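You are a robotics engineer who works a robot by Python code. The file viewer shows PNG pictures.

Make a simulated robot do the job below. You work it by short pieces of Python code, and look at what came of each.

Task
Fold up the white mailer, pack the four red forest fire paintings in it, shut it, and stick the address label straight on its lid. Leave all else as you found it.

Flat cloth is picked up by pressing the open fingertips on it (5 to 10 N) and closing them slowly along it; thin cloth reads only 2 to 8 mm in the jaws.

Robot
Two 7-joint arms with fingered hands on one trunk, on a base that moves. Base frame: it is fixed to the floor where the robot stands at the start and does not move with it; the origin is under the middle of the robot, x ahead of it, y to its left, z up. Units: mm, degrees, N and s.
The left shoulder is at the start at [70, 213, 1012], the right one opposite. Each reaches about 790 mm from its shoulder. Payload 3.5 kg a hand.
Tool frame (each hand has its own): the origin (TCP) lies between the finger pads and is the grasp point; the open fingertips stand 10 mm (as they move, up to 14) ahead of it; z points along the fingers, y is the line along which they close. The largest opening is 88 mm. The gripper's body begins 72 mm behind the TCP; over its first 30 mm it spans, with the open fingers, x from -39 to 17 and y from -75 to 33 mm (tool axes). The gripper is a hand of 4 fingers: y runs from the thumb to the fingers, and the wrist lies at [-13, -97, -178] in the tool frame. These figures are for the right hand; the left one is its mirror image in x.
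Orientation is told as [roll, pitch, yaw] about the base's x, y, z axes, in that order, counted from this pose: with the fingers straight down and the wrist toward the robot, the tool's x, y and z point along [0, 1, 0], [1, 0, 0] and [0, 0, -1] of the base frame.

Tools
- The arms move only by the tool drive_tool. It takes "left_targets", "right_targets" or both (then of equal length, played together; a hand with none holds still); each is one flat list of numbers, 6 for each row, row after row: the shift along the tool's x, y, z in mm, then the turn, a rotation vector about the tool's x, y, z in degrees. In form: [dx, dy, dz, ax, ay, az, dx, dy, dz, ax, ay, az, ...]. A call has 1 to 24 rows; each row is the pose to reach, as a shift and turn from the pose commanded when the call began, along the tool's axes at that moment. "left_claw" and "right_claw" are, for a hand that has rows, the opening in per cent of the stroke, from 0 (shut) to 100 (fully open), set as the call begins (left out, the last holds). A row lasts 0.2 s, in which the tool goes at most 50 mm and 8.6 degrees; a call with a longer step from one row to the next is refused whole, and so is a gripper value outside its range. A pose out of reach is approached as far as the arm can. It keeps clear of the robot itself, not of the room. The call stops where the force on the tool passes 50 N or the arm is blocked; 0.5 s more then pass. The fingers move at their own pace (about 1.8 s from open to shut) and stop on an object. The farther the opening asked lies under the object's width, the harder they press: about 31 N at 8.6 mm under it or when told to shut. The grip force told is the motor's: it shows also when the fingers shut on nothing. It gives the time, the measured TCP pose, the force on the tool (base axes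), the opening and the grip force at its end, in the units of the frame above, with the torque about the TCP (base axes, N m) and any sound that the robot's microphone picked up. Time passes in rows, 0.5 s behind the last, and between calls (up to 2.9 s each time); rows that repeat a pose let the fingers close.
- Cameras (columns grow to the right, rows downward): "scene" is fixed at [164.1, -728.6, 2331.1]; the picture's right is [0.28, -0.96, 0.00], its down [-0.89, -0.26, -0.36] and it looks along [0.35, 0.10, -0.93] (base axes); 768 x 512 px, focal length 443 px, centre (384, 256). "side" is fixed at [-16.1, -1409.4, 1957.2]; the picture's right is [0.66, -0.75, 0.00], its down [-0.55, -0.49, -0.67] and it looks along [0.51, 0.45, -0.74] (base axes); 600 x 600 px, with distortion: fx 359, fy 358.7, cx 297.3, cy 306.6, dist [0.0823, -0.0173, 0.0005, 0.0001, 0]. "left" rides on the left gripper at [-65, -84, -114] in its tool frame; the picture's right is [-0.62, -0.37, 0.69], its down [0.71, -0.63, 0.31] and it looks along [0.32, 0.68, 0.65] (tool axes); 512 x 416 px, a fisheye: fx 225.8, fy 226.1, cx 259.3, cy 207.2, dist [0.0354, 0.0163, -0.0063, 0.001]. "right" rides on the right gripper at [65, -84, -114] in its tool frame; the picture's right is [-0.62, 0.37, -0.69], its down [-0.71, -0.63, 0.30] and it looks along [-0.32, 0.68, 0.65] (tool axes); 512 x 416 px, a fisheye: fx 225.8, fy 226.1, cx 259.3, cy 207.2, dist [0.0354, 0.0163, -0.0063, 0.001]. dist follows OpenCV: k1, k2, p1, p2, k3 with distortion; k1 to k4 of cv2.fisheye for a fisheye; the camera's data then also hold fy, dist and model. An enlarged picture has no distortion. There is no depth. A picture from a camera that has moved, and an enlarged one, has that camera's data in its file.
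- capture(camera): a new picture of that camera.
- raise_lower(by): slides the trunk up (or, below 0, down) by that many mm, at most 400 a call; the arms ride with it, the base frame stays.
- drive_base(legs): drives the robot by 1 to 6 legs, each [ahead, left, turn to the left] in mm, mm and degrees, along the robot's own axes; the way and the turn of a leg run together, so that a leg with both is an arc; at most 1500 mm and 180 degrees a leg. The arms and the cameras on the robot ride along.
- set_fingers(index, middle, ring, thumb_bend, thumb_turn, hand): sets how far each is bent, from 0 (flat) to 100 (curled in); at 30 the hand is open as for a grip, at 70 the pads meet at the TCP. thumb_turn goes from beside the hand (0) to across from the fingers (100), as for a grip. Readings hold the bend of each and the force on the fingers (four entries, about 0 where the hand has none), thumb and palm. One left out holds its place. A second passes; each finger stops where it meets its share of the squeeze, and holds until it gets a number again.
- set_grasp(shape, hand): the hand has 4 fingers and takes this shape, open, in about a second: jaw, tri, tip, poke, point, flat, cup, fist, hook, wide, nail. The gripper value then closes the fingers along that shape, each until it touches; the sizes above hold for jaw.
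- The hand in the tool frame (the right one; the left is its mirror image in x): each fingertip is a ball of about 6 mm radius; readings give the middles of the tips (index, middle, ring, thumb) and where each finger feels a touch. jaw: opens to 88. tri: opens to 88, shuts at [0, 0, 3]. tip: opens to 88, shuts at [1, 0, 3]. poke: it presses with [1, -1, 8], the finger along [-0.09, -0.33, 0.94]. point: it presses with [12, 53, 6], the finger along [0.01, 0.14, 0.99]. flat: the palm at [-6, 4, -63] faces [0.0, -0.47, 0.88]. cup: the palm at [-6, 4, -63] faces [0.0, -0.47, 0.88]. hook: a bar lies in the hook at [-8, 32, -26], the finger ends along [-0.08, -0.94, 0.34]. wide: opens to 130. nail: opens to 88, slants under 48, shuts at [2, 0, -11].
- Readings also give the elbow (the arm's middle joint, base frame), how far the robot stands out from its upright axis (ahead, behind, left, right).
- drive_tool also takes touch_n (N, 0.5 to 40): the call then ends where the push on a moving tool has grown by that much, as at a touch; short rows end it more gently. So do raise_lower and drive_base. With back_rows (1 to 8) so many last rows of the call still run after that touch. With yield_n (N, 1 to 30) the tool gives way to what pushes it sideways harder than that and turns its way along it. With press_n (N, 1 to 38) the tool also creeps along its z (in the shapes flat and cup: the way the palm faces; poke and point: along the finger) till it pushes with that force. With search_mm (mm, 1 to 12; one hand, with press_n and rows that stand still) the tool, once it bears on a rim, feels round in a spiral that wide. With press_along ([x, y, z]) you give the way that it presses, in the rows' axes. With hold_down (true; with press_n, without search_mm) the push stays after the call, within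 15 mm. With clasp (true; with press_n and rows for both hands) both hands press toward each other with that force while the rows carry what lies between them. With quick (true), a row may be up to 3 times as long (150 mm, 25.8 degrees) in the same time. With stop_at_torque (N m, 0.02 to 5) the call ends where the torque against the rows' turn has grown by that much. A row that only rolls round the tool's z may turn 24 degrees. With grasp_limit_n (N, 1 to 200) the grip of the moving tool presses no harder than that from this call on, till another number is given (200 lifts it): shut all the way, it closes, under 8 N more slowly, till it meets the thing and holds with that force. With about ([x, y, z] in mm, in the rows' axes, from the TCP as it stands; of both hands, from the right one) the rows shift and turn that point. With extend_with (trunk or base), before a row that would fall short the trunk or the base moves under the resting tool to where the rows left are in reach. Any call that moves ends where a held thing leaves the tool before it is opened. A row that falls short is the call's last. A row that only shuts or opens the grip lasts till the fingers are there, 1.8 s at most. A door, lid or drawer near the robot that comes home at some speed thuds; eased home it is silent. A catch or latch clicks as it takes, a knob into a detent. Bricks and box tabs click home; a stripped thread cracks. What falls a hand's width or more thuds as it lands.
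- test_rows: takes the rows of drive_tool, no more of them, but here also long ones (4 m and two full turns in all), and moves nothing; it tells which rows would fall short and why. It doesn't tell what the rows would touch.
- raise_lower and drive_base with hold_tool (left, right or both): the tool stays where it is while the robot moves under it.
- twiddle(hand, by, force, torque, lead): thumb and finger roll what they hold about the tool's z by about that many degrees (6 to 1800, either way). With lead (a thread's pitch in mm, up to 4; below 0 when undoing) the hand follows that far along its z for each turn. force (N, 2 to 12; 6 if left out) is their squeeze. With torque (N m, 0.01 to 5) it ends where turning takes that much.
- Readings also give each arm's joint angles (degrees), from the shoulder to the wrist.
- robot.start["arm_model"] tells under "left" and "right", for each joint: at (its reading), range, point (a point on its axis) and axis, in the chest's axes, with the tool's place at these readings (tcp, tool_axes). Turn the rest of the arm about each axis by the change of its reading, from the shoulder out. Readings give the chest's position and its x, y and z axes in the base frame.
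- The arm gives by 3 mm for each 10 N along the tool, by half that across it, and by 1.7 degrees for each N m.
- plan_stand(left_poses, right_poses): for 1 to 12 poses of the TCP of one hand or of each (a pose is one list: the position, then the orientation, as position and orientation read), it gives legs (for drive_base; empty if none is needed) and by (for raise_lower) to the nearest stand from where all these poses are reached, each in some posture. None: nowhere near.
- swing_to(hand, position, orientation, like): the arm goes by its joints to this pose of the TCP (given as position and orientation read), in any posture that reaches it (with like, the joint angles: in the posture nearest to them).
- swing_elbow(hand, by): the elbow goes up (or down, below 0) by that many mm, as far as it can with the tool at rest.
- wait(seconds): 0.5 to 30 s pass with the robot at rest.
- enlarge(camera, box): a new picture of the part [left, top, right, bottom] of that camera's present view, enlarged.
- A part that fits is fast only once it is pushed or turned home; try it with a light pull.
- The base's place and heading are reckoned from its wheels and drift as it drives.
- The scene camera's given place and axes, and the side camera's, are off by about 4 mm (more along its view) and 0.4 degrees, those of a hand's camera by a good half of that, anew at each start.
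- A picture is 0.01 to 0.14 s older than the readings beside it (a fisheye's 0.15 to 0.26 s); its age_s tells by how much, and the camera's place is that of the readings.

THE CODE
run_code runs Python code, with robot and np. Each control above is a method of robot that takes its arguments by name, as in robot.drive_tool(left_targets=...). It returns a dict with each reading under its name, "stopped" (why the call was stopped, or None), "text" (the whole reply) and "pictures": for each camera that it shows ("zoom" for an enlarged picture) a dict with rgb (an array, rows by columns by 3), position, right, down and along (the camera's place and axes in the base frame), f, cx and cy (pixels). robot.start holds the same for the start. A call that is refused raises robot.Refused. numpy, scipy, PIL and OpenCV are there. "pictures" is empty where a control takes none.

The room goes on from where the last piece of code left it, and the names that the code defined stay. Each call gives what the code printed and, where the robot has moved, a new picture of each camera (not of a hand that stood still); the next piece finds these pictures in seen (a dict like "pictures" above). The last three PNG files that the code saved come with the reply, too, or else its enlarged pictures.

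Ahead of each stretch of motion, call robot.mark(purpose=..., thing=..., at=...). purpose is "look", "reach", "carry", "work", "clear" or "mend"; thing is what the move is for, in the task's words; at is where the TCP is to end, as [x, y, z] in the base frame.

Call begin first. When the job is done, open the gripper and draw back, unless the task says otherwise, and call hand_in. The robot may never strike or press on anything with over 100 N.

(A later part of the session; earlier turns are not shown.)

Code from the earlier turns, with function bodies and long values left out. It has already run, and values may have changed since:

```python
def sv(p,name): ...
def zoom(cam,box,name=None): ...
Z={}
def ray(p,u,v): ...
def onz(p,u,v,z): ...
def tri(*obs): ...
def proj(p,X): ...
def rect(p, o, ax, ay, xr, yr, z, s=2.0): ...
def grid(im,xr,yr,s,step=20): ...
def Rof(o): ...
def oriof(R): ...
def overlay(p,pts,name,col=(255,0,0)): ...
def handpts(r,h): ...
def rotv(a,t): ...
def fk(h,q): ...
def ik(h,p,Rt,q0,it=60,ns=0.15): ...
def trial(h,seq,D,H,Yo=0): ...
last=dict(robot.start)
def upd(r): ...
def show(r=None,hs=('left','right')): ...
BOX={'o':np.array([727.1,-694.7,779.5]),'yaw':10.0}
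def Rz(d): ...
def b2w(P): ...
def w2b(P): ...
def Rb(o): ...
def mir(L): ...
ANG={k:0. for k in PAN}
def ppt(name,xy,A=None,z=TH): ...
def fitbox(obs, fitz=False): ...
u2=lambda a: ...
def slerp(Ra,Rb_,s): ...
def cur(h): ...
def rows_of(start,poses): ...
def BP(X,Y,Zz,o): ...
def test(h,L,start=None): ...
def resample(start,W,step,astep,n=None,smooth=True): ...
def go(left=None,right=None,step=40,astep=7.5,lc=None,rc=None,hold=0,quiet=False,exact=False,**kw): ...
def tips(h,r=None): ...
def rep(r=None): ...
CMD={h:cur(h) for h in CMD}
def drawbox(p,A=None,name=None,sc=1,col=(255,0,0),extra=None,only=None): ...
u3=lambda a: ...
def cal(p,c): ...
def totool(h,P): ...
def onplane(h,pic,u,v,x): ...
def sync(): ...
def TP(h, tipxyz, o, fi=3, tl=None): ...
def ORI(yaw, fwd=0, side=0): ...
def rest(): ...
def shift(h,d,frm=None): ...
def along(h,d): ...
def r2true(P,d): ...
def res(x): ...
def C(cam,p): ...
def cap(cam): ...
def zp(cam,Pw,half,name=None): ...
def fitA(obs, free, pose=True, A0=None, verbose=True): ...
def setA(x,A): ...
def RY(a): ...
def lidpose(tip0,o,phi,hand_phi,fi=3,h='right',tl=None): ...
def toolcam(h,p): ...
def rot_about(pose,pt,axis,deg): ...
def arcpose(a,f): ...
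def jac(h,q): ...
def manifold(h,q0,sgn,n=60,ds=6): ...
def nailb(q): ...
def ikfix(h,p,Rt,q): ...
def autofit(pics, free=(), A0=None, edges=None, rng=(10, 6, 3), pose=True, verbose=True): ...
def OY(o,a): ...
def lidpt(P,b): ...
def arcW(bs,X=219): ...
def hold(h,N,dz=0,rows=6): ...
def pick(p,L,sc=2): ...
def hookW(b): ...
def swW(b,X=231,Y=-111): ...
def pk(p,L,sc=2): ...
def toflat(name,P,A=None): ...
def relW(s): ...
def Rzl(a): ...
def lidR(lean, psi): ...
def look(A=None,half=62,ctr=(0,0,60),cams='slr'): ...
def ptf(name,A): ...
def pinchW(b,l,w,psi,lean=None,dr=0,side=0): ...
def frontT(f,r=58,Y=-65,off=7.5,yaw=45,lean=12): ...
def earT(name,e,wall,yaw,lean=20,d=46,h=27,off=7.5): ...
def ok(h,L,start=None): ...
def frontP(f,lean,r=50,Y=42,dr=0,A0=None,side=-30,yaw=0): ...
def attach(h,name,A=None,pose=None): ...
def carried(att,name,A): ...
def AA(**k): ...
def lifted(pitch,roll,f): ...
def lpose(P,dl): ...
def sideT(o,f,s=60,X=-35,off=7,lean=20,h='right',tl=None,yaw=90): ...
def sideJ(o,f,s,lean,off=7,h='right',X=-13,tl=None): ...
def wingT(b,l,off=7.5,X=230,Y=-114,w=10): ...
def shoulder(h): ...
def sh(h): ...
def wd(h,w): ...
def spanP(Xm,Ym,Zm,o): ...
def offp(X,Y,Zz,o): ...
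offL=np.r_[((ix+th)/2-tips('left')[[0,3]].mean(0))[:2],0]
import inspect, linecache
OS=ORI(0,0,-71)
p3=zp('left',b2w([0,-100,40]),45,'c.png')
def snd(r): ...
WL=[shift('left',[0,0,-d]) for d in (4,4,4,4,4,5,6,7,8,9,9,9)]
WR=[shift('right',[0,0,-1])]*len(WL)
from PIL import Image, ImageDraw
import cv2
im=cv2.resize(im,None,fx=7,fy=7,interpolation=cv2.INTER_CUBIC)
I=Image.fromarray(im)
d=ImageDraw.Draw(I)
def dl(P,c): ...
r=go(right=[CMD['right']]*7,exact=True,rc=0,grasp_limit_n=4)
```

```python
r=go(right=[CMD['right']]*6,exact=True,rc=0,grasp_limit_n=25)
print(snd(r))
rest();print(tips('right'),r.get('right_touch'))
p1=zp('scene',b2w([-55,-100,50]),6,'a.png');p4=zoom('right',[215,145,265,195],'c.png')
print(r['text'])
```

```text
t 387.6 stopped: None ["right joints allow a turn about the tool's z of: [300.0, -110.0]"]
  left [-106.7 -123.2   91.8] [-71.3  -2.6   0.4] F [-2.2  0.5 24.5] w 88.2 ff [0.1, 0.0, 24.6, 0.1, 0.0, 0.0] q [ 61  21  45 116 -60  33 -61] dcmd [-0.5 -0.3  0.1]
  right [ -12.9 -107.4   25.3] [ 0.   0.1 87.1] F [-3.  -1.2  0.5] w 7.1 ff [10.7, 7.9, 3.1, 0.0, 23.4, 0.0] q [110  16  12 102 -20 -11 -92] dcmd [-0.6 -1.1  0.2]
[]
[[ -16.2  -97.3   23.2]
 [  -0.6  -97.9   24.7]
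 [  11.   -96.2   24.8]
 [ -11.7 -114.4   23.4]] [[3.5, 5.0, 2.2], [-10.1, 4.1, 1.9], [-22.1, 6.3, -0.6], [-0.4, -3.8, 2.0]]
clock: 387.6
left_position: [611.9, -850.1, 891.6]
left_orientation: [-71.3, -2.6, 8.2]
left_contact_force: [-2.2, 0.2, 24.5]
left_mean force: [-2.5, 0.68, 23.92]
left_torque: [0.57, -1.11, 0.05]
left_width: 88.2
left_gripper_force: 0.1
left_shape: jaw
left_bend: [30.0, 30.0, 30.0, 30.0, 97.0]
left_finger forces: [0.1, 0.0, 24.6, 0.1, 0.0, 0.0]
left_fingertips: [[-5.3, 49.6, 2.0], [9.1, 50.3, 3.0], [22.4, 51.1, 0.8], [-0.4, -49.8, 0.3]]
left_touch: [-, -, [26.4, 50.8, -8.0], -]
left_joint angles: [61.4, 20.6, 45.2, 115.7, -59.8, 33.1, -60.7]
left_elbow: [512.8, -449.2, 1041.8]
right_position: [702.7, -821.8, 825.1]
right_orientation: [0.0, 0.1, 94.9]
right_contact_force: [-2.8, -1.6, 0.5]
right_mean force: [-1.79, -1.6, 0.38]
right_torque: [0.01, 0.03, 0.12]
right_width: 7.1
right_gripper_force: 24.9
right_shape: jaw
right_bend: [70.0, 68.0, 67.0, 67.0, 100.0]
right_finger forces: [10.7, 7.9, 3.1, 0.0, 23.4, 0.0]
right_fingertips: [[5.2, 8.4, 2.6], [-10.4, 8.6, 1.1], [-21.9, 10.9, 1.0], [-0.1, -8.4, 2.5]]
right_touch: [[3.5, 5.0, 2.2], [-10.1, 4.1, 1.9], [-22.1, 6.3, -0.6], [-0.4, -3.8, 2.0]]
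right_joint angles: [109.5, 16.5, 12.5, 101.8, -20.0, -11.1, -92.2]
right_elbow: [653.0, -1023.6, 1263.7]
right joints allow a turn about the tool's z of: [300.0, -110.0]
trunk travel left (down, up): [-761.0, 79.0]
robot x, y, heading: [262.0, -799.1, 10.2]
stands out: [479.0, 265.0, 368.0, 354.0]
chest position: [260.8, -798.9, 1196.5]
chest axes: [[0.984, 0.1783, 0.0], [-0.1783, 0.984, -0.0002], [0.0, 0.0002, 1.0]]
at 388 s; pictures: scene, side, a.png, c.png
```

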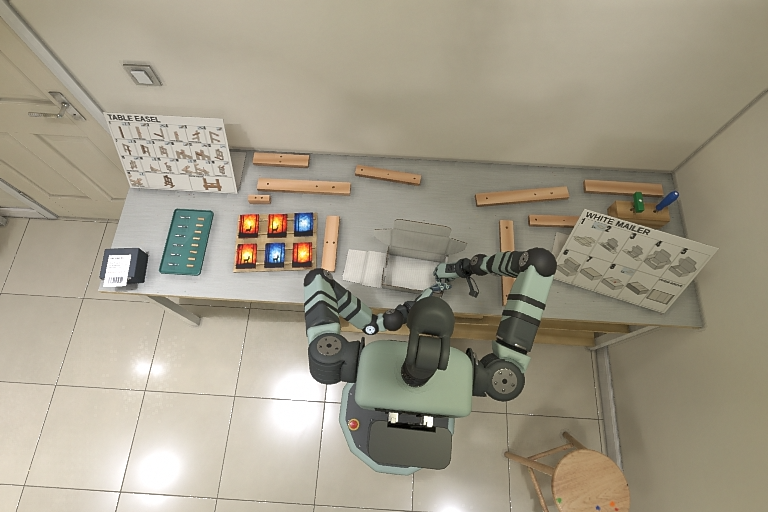

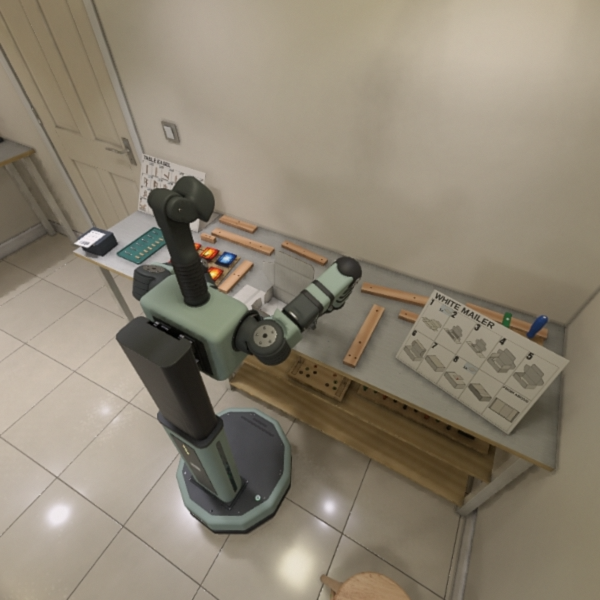

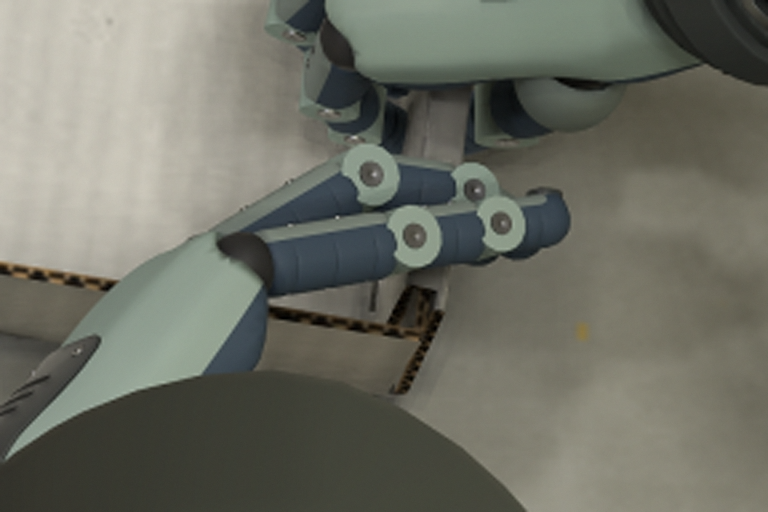

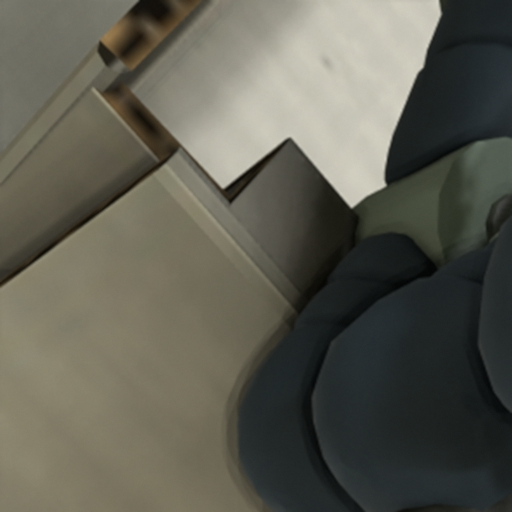

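```python
print({k:(v if k not in ('text',) else '') for k,v in last.items() if not k.startswith(('left_','right_'))})
print([k for k in last if k.startswith(('left_','right_'))])
print(robot.start.keys())
```

```text
dtype=uint8)}, 'right': {'position': array([ 189.3, -552.5, 1119.5]), 'right': array([ 0.4, -0.6,  0.7]), 'down': array([-0.6, -0.7, -0.3]), 'along': array([ 0.7, -0.3, -0.7]), 'f': 225.8, 'cx': 259.3, 'cy': 207.2, 'fy': 226.1, 'dist': array([ 0.,  0., -0.,  0.]), 'model': 'fisheye', 'age_s': 0.226, 'rgb': array([[[1, 0, 0],
        [0, 1, 0],
        [0, 1, 1],
        ...,
        [0, 1, 0],
        [0, 1, 0],
        [1, 0, 0]],

       [[1, 0, 1],
        [0, 0, 0],
        [0, 0, 0],
        ...,
        [1, 1, 1],
        [1, 0, 0],
        [0, 0, 0]],

       [[0, 0, 0],
        [1, 0, 1],
        [0, 0, 0],
        ...,
        [0, 0, 0],
        [2, 2, 2],
        [0, 0, 0]],

       ...,

       [[0, 0, 0],
        [0, 0, 0],
        [0, 0, 0],
        ...,
        [0, 0, 0],
        [0, 0, 0],
        [0, 0, 0]],

       [[2, 0, 2],
        [0, 0, 1],
        [1, 1, 1],
        ...,
        [0, 0, 1],
        [0, 0, 1],
        [0, 0, 0]],

       [[0, 0, 0],
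        [0, 0, 0],
        [0, 0, 0],
        ...,
        [1, 0, 2],
        [0, 0, 1],
        [0, 0, 1]]], shape=(416, 512, 3), dtype=uint8)}, 'left': {'position': array([ 472.9,   10.3, 1211.8]), 'right': array([-0.4, -0.6, -0.7]), 'down': array([-0.6,  0.7, -0.3]), 'along': array([ 0.7,  0.3, -0.7]), 'f': 225.8, 'cx': 259.3, 'cy': 207.2, 'fy': 226.1, 'dist': array([ 0.,  0., -0.,  0.]), 'model': 'fisheye', 'age_s': 0.164, 'rgb': array([[[0, 2, 1],
        [0, 0, 0],
        [1, 1, 0],
        ...,
        [1, 0, 0],
        [1, 0, 1],
        [0, 0, 0]],

       [[0, 0, 0],
        [0, 0, 0],
        [0, 1, 0],
        ...,
        [1, 0, 0],
        [0, 0, 0],
        [0, 1, 1]],

       [[0, 0, 0],
        [0, 0, 0],
        [0, 0, 0],
        ...,
        [0, 0, 0],
        [1, 1, 1],
        [0, 0, 1]],

       ...,

       [[0, 0, 0],
        [0, 0, 1],
        [0, 1, 1],
        ...,
        [0, 0, 0],
        [0, 0, 0],
        [0, 0, 0]],

       [[0, 0, 0],
        [1, 1, 1],
        [0, 0, 0],
        ...,
        [1, 1, 1],
        [1, 1, 1],
        [0, 1, 0]],

       [[0, 0, 0],
        [0, 1, 0],
        [0, 0, 0],
        ...,
        [0, 0, 0],
        [0, 1, 0],
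        [0, 0, 0]]], shape=(416, 512, 3), dtype=uint8)}, 'side': {'position': array([  -16.1, -1409.4,  1957.2]), 'right': array([ 0.7, -0.8,  0. ]), 'down': array([-0.6, -0.5, -0.7]), 'along': array([ 0.5,  0.4, -0.7]), 'f': 359.0, 'cx': 297.3, 'cy': 306.6, 'fy': 358.7, 'dist': array([ 0.1, -0. ,  0. ,  0. ,  0. ]), 'model': 'radial', 'age_s': 0.098, 'rgb': array([[[135, 117,  93],
        [135, 119,  94],
        [136, 121,  96],
        ...,
        [167, 155, 131],
        [167, 155, 131],
        [167, 154, 131]],

       [[135, 119,  94],
        [133, 118,  93],
        [135, 120,  95],
        ...,
        [168, 155, 132],
        [168, 154, 131],
        [168, 155, 132]],

       [[133, 119,  93],
        [133, 118,  93],
        [135, 120,  94],
        ...,
        [169, 157, 132],
        [169, 157, 133],
        [166, 153, 130]],

       ...,

       [[152, 140, 123],
        [155, 143, 126],
        [156, 144, 127],
        ...,
        [138, 128, 104],
        [136, 127, 102],
        [137, 127, 102]],

       [[153, 141, 124],
        [154, 142, 125],
        [154, 143, 126],
        ...,
        [137, 127, 102],
        [138, 127, 103],
        [137, 126, 102]],

       [[152, 140, 123],
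        [153, 140, 123],
        [153, 142, 124],
        ...,
        [137, 127, 103],
        [138, 127, 104],
        [138, 128, 104]]], shape=(600, 600, 3), dtype=uint8)}}, 'arm_model': {'left': {'at': [162.98, -4.33, 23.42, 79.49, 23.63, -45.56, 0.24], 'range': [[-66.0, 170.0], [-23.0, 147.0], [-147.0, 147.0], [2.0, 144.0], [-84.0, 84.0], [-115.0, 115.0], [-172.0, 172.0]], 'point': [[68.0, 147.3, 0.0], [68.0, 214.8, -0.1], [93.7, 208.3, 84.4], [178.7, 181.5, 272.9], [383.5, 92.1, 275.9], [455.2, 91.8, 266.8], [488.4, 91.7, 222.9]], 'axis': [[0.0, -1.0, 0.0019], [-0.9568, 0.0005, 0.2908], [-0.29, 0.0738, -0.9542], [0.4004, 0.9149, -0.051], [0.1267, -0.0002, 0.9919], [-0.0032, -1.0, 0.0002], [-0.6041, 0.0021, 0.7969]], 'slides': [False, False, False, False, False, False, False], 'tcp': [552.6, 78.8, 89.3], 'tool_axes': [[-0.0001, 1.0, -0.0027], [1.0, 0.0001, 0.0029], [0.0029, -0.0027, -1.0]]}, 'right': {'at': [169.69, 31.19, -89.7, 77.27, -73.39, -40.02, -24.49], 'range': [[-66.0, 170.0], [-23.0, 147.0], [-147.0, 147.0], [2.0, 144.0], [-84.0, 84.0], [-115.0, 115.0], [-172.0, 172.0]], 'point': [[68.0, -143.5, 0.6], [68.0, -211.0, 0.7], [81.4, -256.7, 75.3], [110.2, -388.1, 234.7], [103.7, -607.5, 192.9], [170.9, -626.9, 174.4], [204.1, -627.0, 130.5]], 'axis': [[0.0, -1.0, 0.0019], [0.9842, -0.0003, -0.177], [0.1515, -0.5163, 0.8429], [0.9847, 0.0041, -0.1744], [-0.1668, 0.3148, -0.9344], [-0.3304, -0.9107, -0.2479], [0.6041, -0.0022, -0.7969]], 'slides': [False, False, False, False, False, False, False], 'tcp': [268.3, -614.8, -3.2], 'tool_axes': [[0.0001, 1.0, -0.0028], [1.0, -0.0001, 0.0029], [0.0029, -0.0028, -1.0]]}}, "left joints allow a turn about the tool's z of": [190.0, -30.0], "right joints allow a turn about the tool's z of": [300.0, -110.0], 'stopped in row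 5 (left hand)': "the force on the tool changed by as much as was asked; the commanded pose now lies on the row's line, as far along as the tool got", 'stopped in row 7 (right hand)': "the force on the tool changed by as much as was asked; the commanded pose now lies on the row's line, as far along as the tool got", 'stopped in row 6 (right hand)': "the force on the tool changed by as much as was asked; the commanded pose now lies on the row's line, as far along as the tool got", 'stopped in row 4 (right hand)': 'the held thing left the tool; the commanded pose is now the measured one', 'right hand out of reach, approached as far as the arm can': 'row 11 (row 11: joint 4 at its end (1 is at the shoulder); short by 0.0 mm and 0.0 degrees)', 'stopped in row 5 (right hand)': "the force on the tool changed by as much as was asked; the commanded pose now lies on the row's line, as far along as the tool got", 'left hand out of reach, approached as far as the arm can': "row 10 (row 10: the arm would meet the robot's body; short by 11.0 mm and 7.0 degrees)", 'stopped in row 3 (right hand)': "the force on the tool changed by as much as was asked; the commanded pose now lies on the row's line, as far along as the tool got", 'stopped in row 10 (left hand)': "the force on the tool changed by as much as was asked; the commanded pose now lies on the row's line, as far along as the tool got", 'stopped in row 6 (left hand)': 'the held thing left the tool; the commanded pose is now the measured one', 'stopped in row 2 (left hand)': 'the held thing left the tool; the commanded pose is now the measured one'}
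['left_position', 'left_orientation', 'left_contact_force', 'left_torque', 'left_width', 'left_gripper_force', 'left_shape', 'left_bend', 'left_finger forces', 'left_fingertips', 'left_joint angles', 'left_elbow', 'right_position', 'right_orientation', 'right_contact_force', 'right_torque', 'right_width', 'right_gripper_force', 'right_shape', 'right_bend', 'right_finger forces', 'right_fingertips', 'right_joint angles', 'right_elbow', 'left_touch', 'left_mean force', 'left_still pressing with', 'right_mean force', 'right_touch', 'right_still pressing with']
dict_keys(['stopped', 'text', 'clock', 'left_position', 'left_orientation', 'left_contact_force', 'left_torque', 'left_width', 'left_gripper_force', 'left_shape', 'left_bend', 'left_finger forces', 'left_fingertips', 'left_joint angles', 'left_elbow', 'right_position', 'right_orientation', 'right_contact_force', 'right_torque', 'right_width', 'right_gripper_force', 'right_shape', 'right_bend', 'right_finger forces', 'right_fingertips', 'right_joint angles', 'right_elbow', 'trunk travel left (down, up)', 'robot x, y, heading', 'stands out', 'chest position', 'chest axes', 'pictures', 'arm_model'])
at 388 s; pictures: none, as the robot has not moved
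```

```python
print([k for k in last if not k.startswith(('left_','right_'))])
print(r['text'][-400:])
```

```text
['stopped', 'text', 'clock', 'trunk travel left (down, up)', 'robot x, y, heading', 'stands out', 'chest position', 'chest axes', 'pictures', 'arm_model', "left joints allow a turn about the tool's z of", "right joints allow a turn about the tool's z of", 'stopped in row 5 (left hand)', 'stopped in row 7 (right hand)', 'stopped in row 6 (right hand)', 'stopped in row 4 (right hand)', 'right hand out of reach, approached as far as the arm can', 'stopped in row 5 (right hand)', 'left hand out of reach, approached as far as the arm can', 'stopped in row 3 (right hand)', 'stopped in row 10 (left hand)', 'stopped in row 6 (left hand)', 'stopped in row 2 (left hand)']
109.5, 16.5, 12.5, 101.8, -20.0, -11.1, -92.2]
right_elbow: [653.0, -1023.6, 1263.7]
right joints allow a turn about the tool's z of: [300.0, -110.0]
trunk travel left (down, up): [-761.0, 79.0]
robot x, y, heading: [262.0, -799.1, 10.2]
stands out: [479.0, 265.0, 368.0, 354.0]
chest position: [260.8, -798.9, 1196.5]
chest axes: [[0.984, 0.1783, 0.0], [-0.1783, 0.984, -0.0002], [0.0, 0.0002, 1.0]]
at 388 s; pictures: none, as the robot has not moved
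```

```python
r=go(right=[shift('right',[0,0,1])]*5,exact=True,rc=28)
print(snd(r))
rest();print(tips('right'),r.get('right_touch'))
p1=zp('scene',b2w([-55,-100,50]),6,'a.png');p4=zoom('right',[215,145,265,195],'c.png')
```

```text
t 389.1 stopped: None ["right joints allow a turn about the tool's z of: [300.0, -110.0]"]
  left [-106.7 -123.6   91.7] [-71.5  -2.4   0.3] F [-2.7  1.3 23.1] w 88.2 ff [0.1, 0.0, 24.5, 0.0, 0.0, 0.1] q [ 61  21  45 116 -60  33 -61] dcmd [-1.5 -1.4 -0.5]
  right [ -10.8 -107.4   25.6] [ 0.1 -0.1 86.9] F [-0.3  0.5  1.3] w 22.7 ff [0.0, 0.1, 0.1, 0.0, 0.1, 0.0] q [110  17  12 102 -20 -11 -92] dcmd [ 0.6 -1.4 -1.2]
[]
[[ -15.2  -87.6   22.3]
 [   0.9  -88.2   22. ]
 [  13.3  -88.8   25.8]
 [ -12.1 -124.6   23.5]] None
at 389 s; pictures: scene, right, side, a.png, c.png
```

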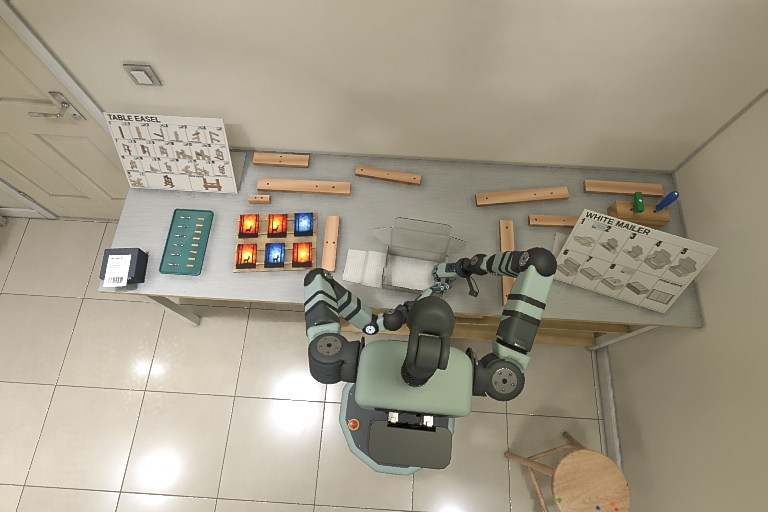

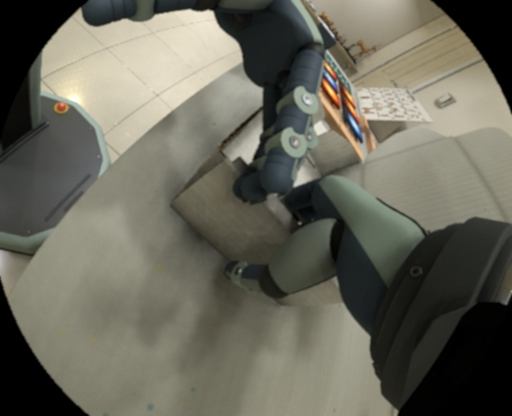

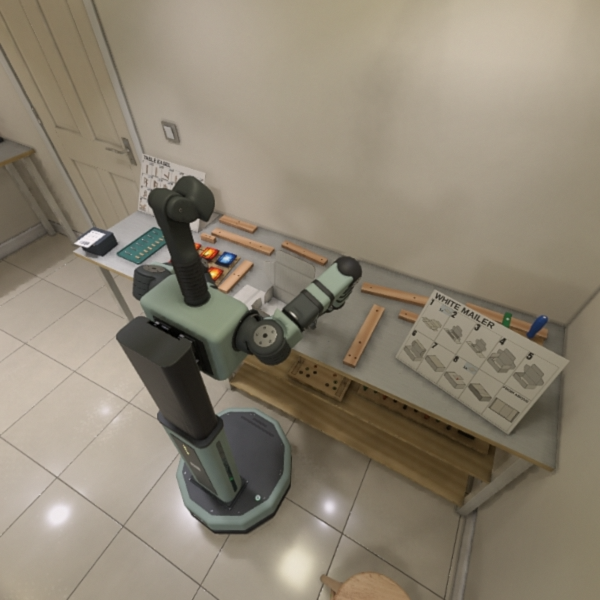

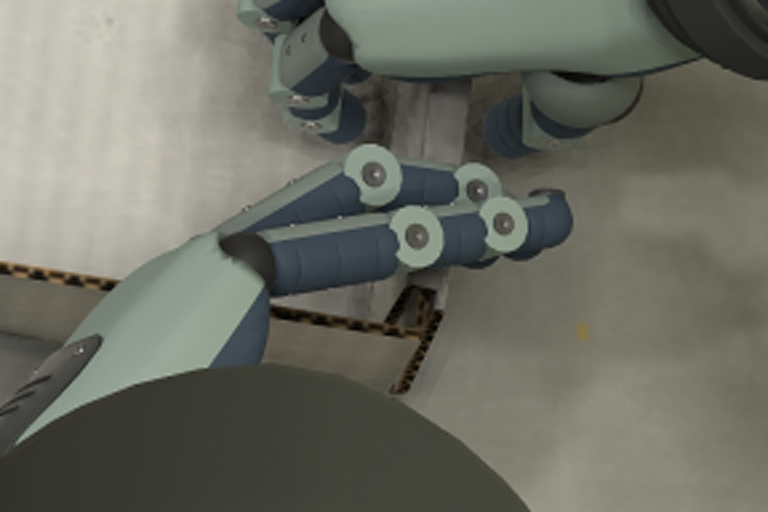

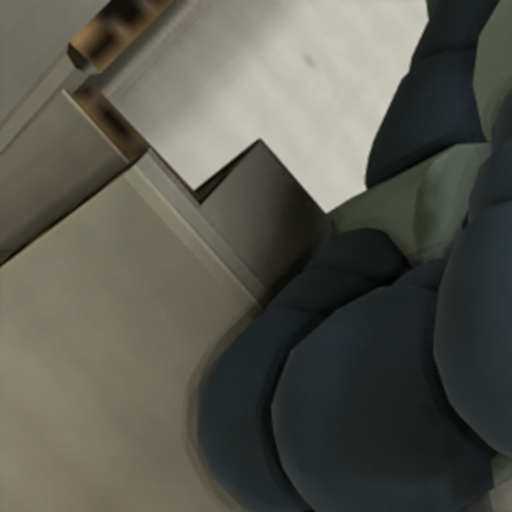

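```python
W=[shift('left',[0,0,12]),offp(-100,-100,120,OS),offp(-92,20,124,ORI(0,0,-66)),offp(-80,150,124,ORI(0,0,-55))]
print([wd('left',w) for w in W])
assert ok('left',W)
robot.mark(purpose='clear',thing='right side wall of the mailer',at=W[-1][0].tolist())
r=go(left=W,step=34)
print(snd(r))
rest()
ANG.update(topR=88,inR=91,outR=90)
look(None,50,(0,20,50),cams='s');p3=zp('left',b2w([0,-100,30]),40,'c.png');p4=zoom('right',[195,125,285,215],'b.png')
```

```text
[344, 321, 288, 296]
t 392.0 stopped: None ["left joints allow a turn about the tool's z of: [190.0, -240.0]"]
  left [-82.2 148.7 115.9] [-55.3   2.8  -0.2] F [ 0.5 -0.3 -0.1] w 88.2 ff [0.0, 0.1, 0.1, 0.0, 0.0, 0.0] q [117  71   9 130 -21   3 -47] dcmd [ 1.9 -1.  -8.1]
  right [  -9.2 -107.3   25.5] [ 0.1  0.  86.9] F [-0.1 -1.1  0.2] w 24.1 ff [1.0, 0.0, 0.0, 0.1, 1.4, 0.1] q [110  17  12 102 -20 -11 -92] dcmd [ 1.7 -1.7 -0.7]
[]
at 392 s; pictures: scene, left, side, s.png, c.png, b.png
```

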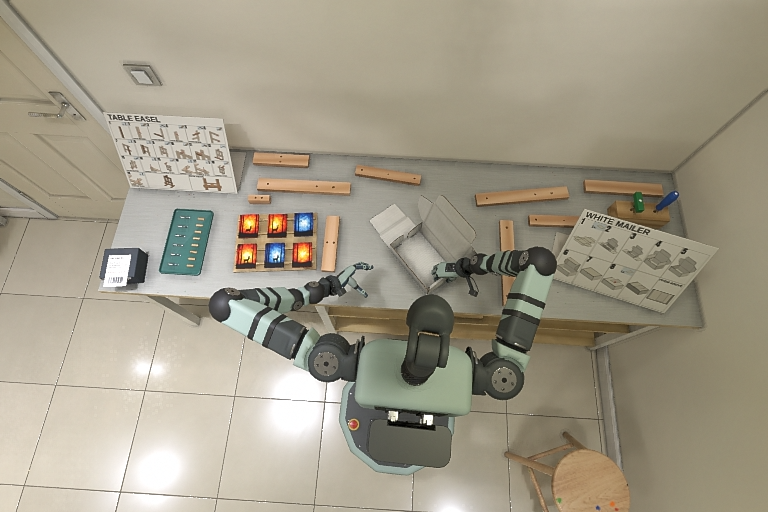

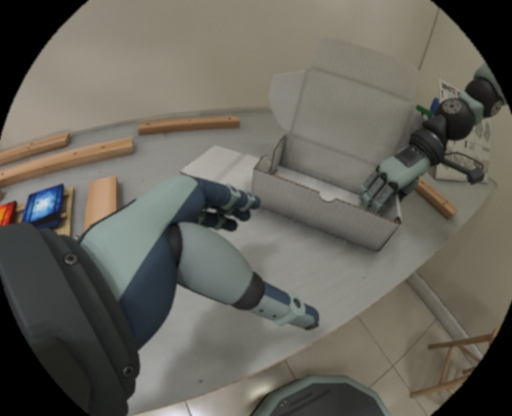

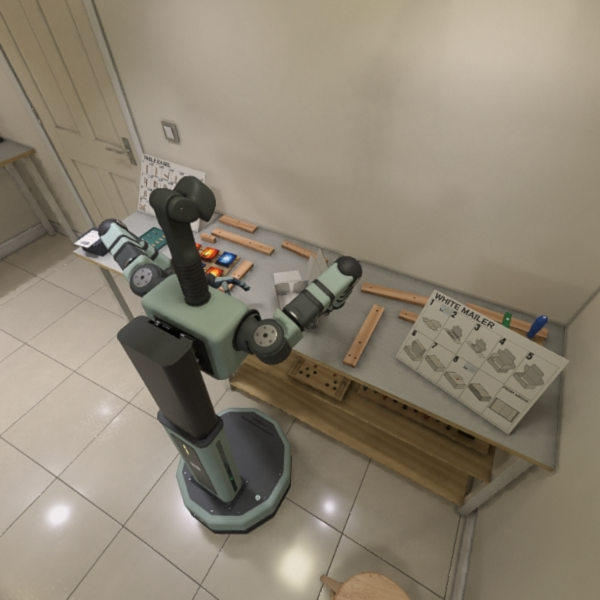

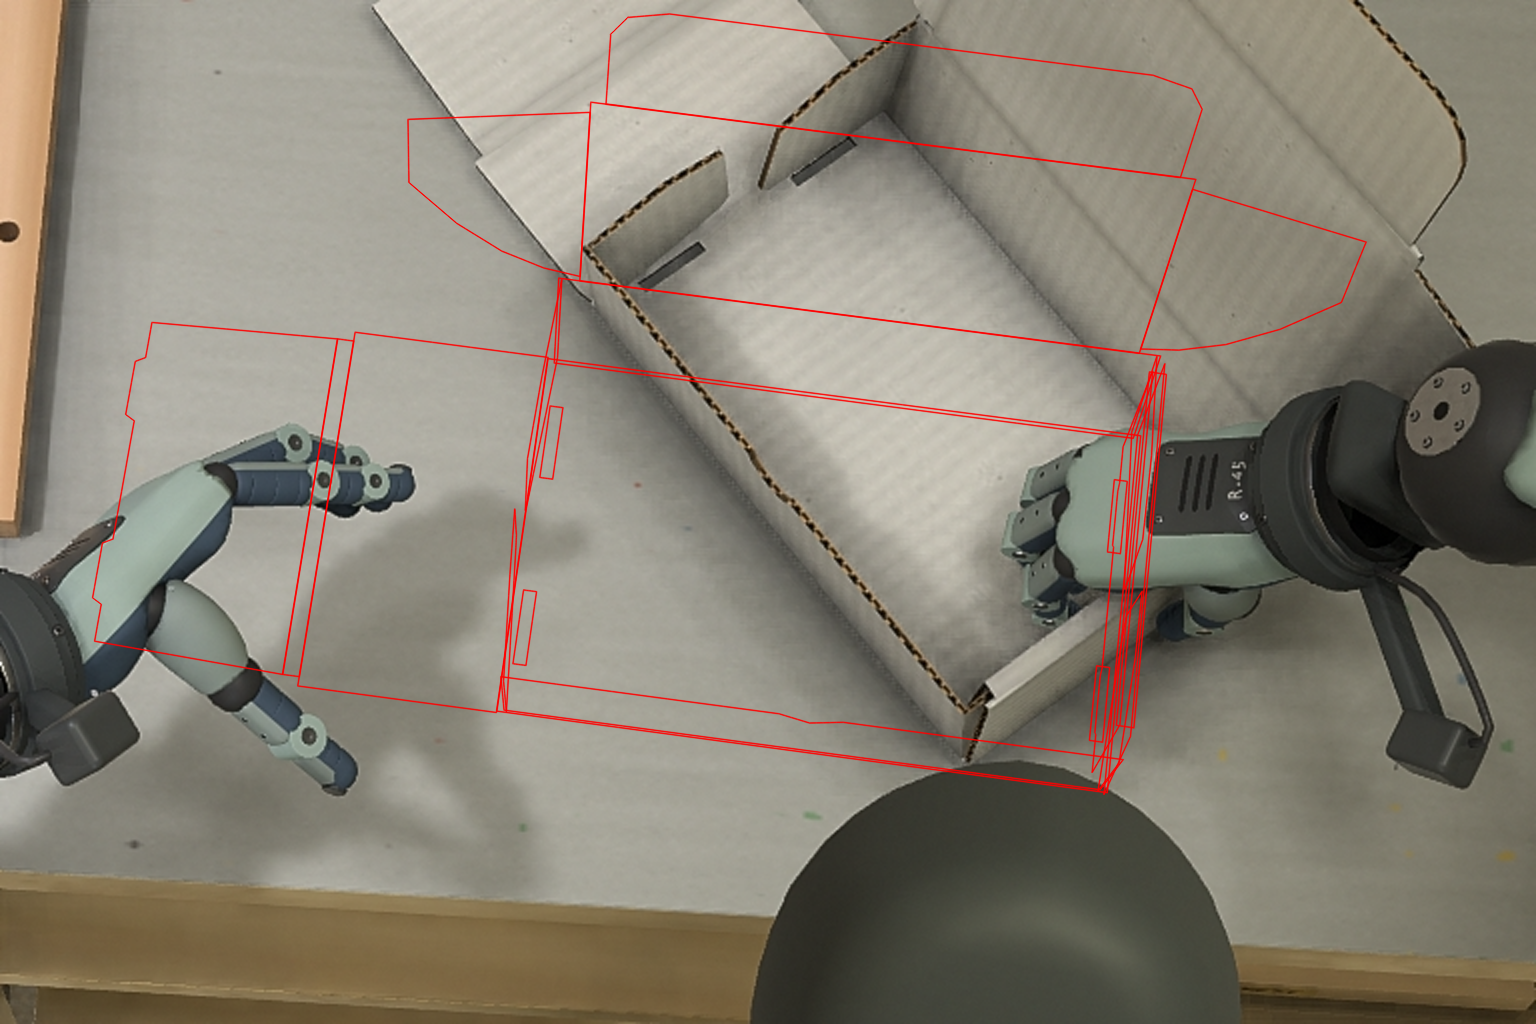

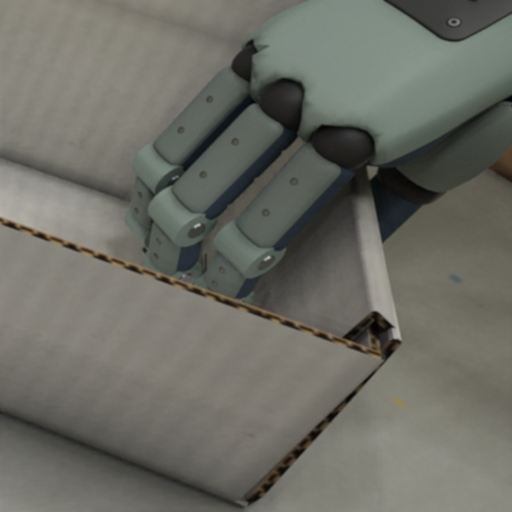

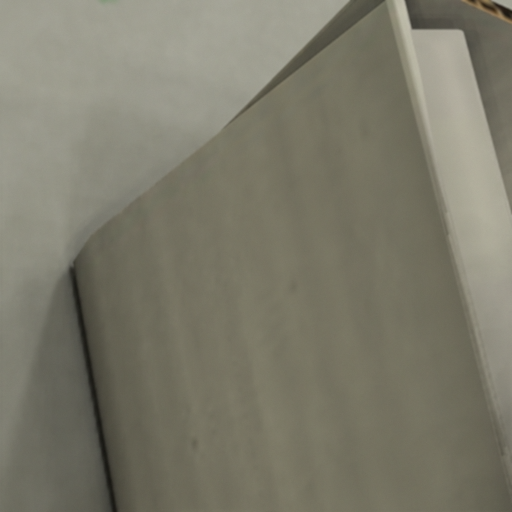

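```python
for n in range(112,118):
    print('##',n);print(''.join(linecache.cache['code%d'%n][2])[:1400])
Z['s']=zp('scene',b2w([70,0,40]),62,'s.png');sv(Z['s'],'s.png')
I=Image.fromarray(Z['s']['rgb']).resize((1536,1024),Image.BICUBIC);I.save('s.png')
```

```text
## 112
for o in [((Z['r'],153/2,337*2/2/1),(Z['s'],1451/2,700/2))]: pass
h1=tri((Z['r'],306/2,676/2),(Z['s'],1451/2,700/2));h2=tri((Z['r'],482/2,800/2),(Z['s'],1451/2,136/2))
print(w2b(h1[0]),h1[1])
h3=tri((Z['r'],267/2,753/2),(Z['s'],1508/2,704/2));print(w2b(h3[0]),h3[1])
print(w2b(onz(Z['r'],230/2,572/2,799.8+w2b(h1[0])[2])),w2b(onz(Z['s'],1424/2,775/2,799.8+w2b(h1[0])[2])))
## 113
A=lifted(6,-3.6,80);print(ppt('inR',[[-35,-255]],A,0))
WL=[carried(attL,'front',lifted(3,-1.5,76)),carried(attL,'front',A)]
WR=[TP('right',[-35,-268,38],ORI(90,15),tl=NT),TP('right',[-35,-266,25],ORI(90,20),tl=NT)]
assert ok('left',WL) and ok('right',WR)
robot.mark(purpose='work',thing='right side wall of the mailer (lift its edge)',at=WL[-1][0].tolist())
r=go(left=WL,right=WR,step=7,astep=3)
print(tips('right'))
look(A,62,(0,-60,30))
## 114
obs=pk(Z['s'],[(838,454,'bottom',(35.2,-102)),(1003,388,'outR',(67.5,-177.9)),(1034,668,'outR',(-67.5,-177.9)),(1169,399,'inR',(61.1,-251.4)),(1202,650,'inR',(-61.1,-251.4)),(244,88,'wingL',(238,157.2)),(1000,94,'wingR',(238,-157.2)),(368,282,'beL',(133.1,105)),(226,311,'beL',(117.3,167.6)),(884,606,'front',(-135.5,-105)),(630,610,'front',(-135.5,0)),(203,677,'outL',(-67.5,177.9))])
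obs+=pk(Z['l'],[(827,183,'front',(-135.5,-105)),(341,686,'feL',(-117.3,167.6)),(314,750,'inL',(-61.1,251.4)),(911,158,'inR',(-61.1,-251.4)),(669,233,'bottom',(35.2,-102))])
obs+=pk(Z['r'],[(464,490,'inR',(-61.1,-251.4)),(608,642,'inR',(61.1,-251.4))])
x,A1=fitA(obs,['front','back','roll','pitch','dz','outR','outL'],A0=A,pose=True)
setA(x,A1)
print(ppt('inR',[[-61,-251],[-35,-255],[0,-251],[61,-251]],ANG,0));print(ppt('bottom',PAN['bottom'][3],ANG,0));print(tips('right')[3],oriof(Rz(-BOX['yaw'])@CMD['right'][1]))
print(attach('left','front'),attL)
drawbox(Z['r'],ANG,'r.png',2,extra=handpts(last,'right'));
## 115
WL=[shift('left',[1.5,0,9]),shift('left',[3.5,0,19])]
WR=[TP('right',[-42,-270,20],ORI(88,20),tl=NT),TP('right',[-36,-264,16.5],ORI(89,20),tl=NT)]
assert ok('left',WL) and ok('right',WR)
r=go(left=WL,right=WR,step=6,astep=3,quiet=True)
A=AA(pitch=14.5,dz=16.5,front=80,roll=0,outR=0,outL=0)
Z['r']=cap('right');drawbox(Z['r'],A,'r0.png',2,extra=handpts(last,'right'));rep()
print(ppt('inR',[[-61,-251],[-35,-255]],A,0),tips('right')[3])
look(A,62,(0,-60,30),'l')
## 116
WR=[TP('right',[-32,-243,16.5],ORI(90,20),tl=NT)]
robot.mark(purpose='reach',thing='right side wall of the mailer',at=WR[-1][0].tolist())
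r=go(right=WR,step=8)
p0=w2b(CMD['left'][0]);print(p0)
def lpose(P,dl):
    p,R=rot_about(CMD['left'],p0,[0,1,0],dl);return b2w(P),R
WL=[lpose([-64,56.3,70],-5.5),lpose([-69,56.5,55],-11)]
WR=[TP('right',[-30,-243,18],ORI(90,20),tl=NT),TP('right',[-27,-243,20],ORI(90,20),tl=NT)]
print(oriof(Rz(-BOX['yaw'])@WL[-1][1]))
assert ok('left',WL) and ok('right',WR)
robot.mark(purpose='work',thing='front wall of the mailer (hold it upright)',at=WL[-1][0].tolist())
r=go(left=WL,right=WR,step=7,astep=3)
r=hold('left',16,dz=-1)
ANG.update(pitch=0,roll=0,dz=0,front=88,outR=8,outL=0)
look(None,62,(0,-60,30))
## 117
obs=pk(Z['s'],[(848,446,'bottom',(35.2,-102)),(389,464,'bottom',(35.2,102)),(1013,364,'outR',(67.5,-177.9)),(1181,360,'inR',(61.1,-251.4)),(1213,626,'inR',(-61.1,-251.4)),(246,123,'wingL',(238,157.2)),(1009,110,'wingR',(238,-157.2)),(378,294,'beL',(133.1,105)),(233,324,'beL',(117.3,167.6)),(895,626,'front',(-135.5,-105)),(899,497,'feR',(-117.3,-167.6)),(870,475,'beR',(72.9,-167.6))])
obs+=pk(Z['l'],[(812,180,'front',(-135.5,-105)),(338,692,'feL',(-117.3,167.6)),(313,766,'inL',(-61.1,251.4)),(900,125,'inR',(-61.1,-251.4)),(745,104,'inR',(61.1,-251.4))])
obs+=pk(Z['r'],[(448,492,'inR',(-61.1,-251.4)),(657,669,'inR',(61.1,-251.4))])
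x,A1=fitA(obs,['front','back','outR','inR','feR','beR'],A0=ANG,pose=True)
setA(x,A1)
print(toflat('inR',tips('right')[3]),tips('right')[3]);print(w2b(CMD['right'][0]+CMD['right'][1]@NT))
at 392 s; pictures: s.png
```

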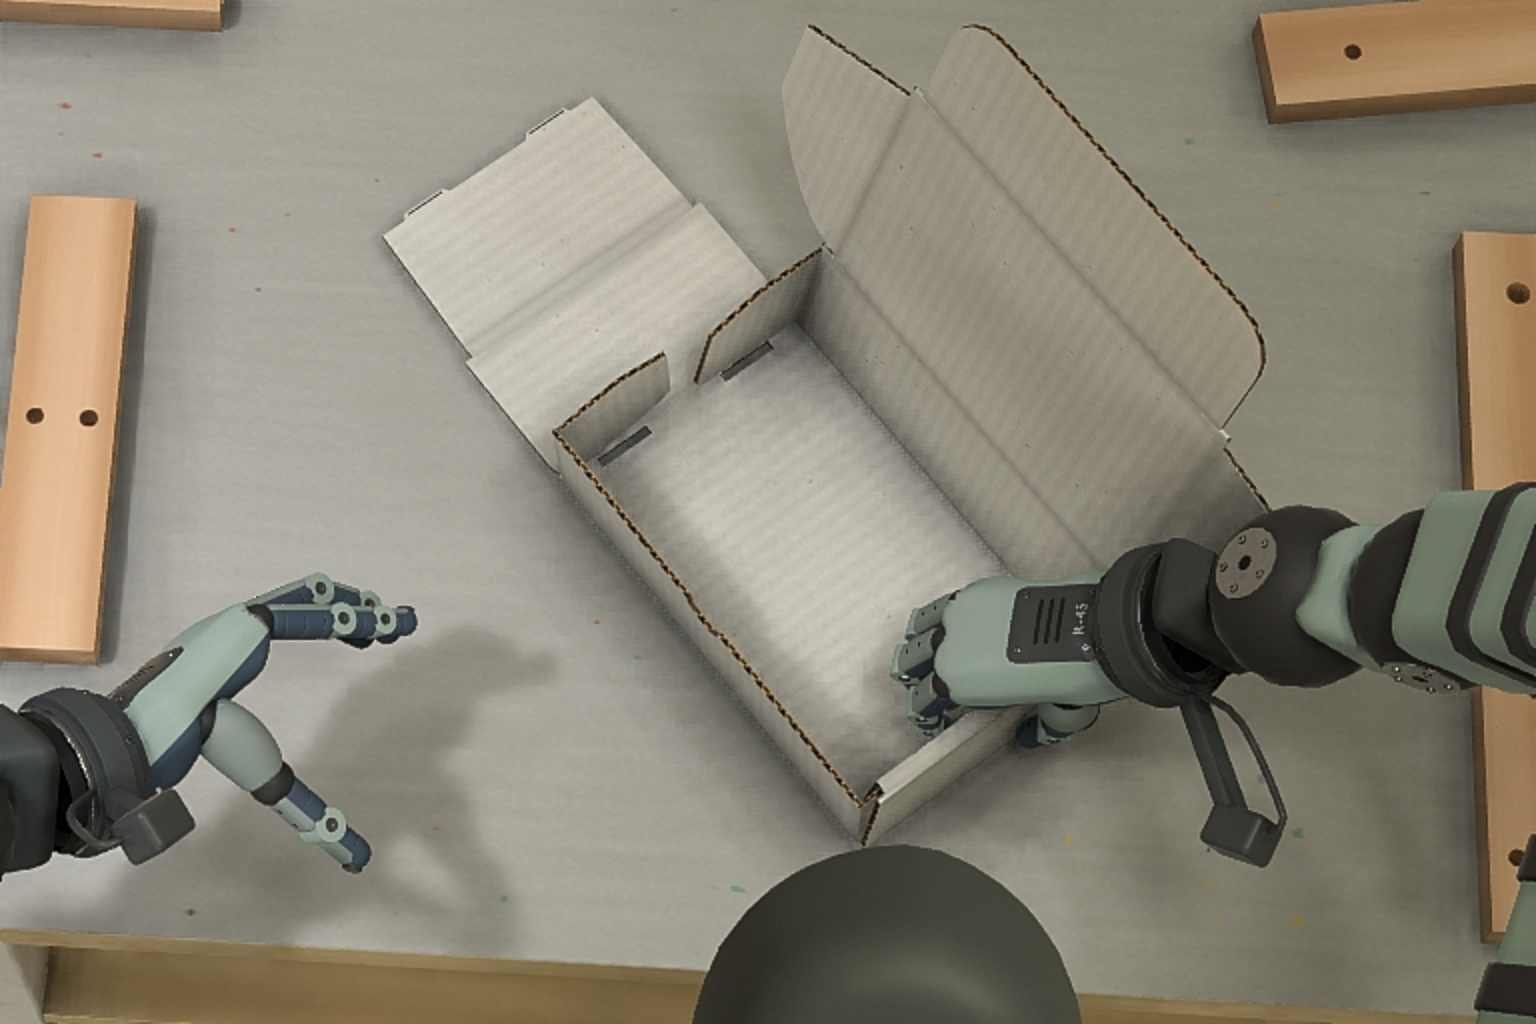

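```python
OLD=dict(o=BOX['o'].copy(),yaw=BOX['yaw'])
BOX['o'][:2]=b2w([65,-25,0])[:2];BOX['yaw']-=42
obs=pk(Z['s'],[(747,361,'bottom',(35.2,102)),(624,445,'bottom',(-35.2,102)),(702,203,'outL',(67.5,177.9)),(467,361,'outL',(-67.5,177.9)),(594,97,'inL',(61.1,251.4)),(384,237,'inL',(-61.1,251.4)),(556,432,'front',(-135.5,105)),(862,804,'front',(-135.5,-105)),(823,247,'back',(135.5,105)),(810,26,'wingL',(238,157.2)),(917,90,'lid',(265.7,97.6)),(1228,437,'lid',(265.7,-97.6)),(664,354,'feL',(-117.3,167.6)),(696,381,'beL',(72.9,167.6)),(882,800,'outR',(-67.5,-177.9)),(864,844,'outR',(-67.5,-107.5))])
x,A=fitA(obs,['front','back','lid','feL','beL','outR'])
setA(x,A);drawbox(Z['s'],ANG,'s.png',2)
rep();print(tips('right'),sh('right'),w2b(sh('right')),w2b(sh('left')))
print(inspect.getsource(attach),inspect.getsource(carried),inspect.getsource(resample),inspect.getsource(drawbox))
```

```text
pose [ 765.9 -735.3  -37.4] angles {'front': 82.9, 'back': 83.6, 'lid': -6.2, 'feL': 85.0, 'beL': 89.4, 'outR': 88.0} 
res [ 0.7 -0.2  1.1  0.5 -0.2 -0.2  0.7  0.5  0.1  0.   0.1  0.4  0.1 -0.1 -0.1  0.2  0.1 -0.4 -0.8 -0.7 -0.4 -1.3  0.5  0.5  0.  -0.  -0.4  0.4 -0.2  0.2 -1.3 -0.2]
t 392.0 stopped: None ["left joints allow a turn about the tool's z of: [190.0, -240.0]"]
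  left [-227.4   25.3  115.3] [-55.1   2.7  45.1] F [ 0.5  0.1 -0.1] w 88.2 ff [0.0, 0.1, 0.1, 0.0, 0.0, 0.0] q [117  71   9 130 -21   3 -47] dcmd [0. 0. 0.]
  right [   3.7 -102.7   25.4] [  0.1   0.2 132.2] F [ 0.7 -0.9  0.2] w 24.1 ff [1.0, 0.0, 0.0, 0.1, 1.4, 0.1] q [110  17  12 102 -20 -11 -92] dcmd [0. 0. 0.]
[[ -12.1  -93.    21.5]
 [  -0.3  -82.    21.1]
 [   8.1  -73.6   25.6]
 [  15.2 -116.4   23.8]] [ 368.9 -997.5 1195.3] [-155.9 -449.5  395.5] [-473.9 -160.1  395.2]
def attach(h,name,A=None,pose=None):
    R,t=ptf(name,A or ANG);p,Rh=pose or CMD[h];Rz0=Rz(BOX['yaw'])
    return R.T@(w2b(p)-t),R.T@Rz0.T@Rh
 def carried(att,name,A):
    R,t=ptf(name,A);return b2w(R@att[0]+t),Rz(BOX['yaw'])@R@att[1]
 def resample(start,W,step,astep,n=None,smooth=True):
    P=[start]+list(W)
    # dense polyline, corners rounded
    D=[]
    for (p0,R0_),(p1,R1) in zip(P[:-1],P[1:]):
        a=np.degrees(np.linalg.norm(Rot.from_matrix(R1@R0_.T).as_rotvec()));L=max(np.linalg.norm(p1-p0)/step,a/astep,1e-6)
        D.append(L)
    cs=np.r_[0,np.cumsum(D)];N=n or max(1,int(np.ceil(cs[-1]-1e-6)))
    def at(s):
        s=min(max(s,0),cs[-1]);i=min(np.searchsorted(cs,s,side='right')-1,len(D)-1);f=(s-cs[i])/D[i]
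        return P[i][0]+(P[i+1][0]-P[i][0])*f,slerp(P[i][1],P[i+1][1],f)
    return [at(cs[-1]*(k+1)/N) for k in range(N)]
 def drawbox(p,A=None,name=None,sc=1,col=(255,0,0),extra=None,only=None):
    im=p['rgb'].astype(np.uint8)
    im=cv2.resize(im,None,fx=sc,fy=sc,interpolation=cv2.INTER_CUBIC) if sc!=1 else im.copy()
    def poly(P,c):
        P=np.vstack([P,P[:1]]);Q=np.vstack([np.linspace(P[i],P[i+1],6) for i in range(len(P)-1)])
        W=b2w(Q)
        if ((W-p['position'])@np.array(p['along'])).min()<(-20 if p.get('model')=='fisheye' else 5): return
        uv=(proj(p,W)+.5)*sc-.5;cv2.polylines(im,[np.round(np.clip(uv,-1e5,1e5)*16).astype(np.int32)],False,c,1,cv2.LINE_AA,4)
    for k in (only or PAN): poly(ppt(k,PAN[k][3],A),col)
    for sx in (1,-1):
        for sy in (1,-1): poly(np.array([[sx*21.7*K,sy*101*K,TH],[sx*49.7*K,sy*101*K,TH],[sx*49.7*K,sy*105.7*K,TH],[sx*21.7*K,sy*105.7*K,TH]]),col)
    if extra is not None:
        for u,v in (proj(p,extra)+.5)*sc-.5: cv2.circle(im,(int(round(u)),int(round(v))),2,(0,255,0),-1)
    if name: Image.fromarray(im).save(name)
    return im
at 392 s; pictures: s.png
```

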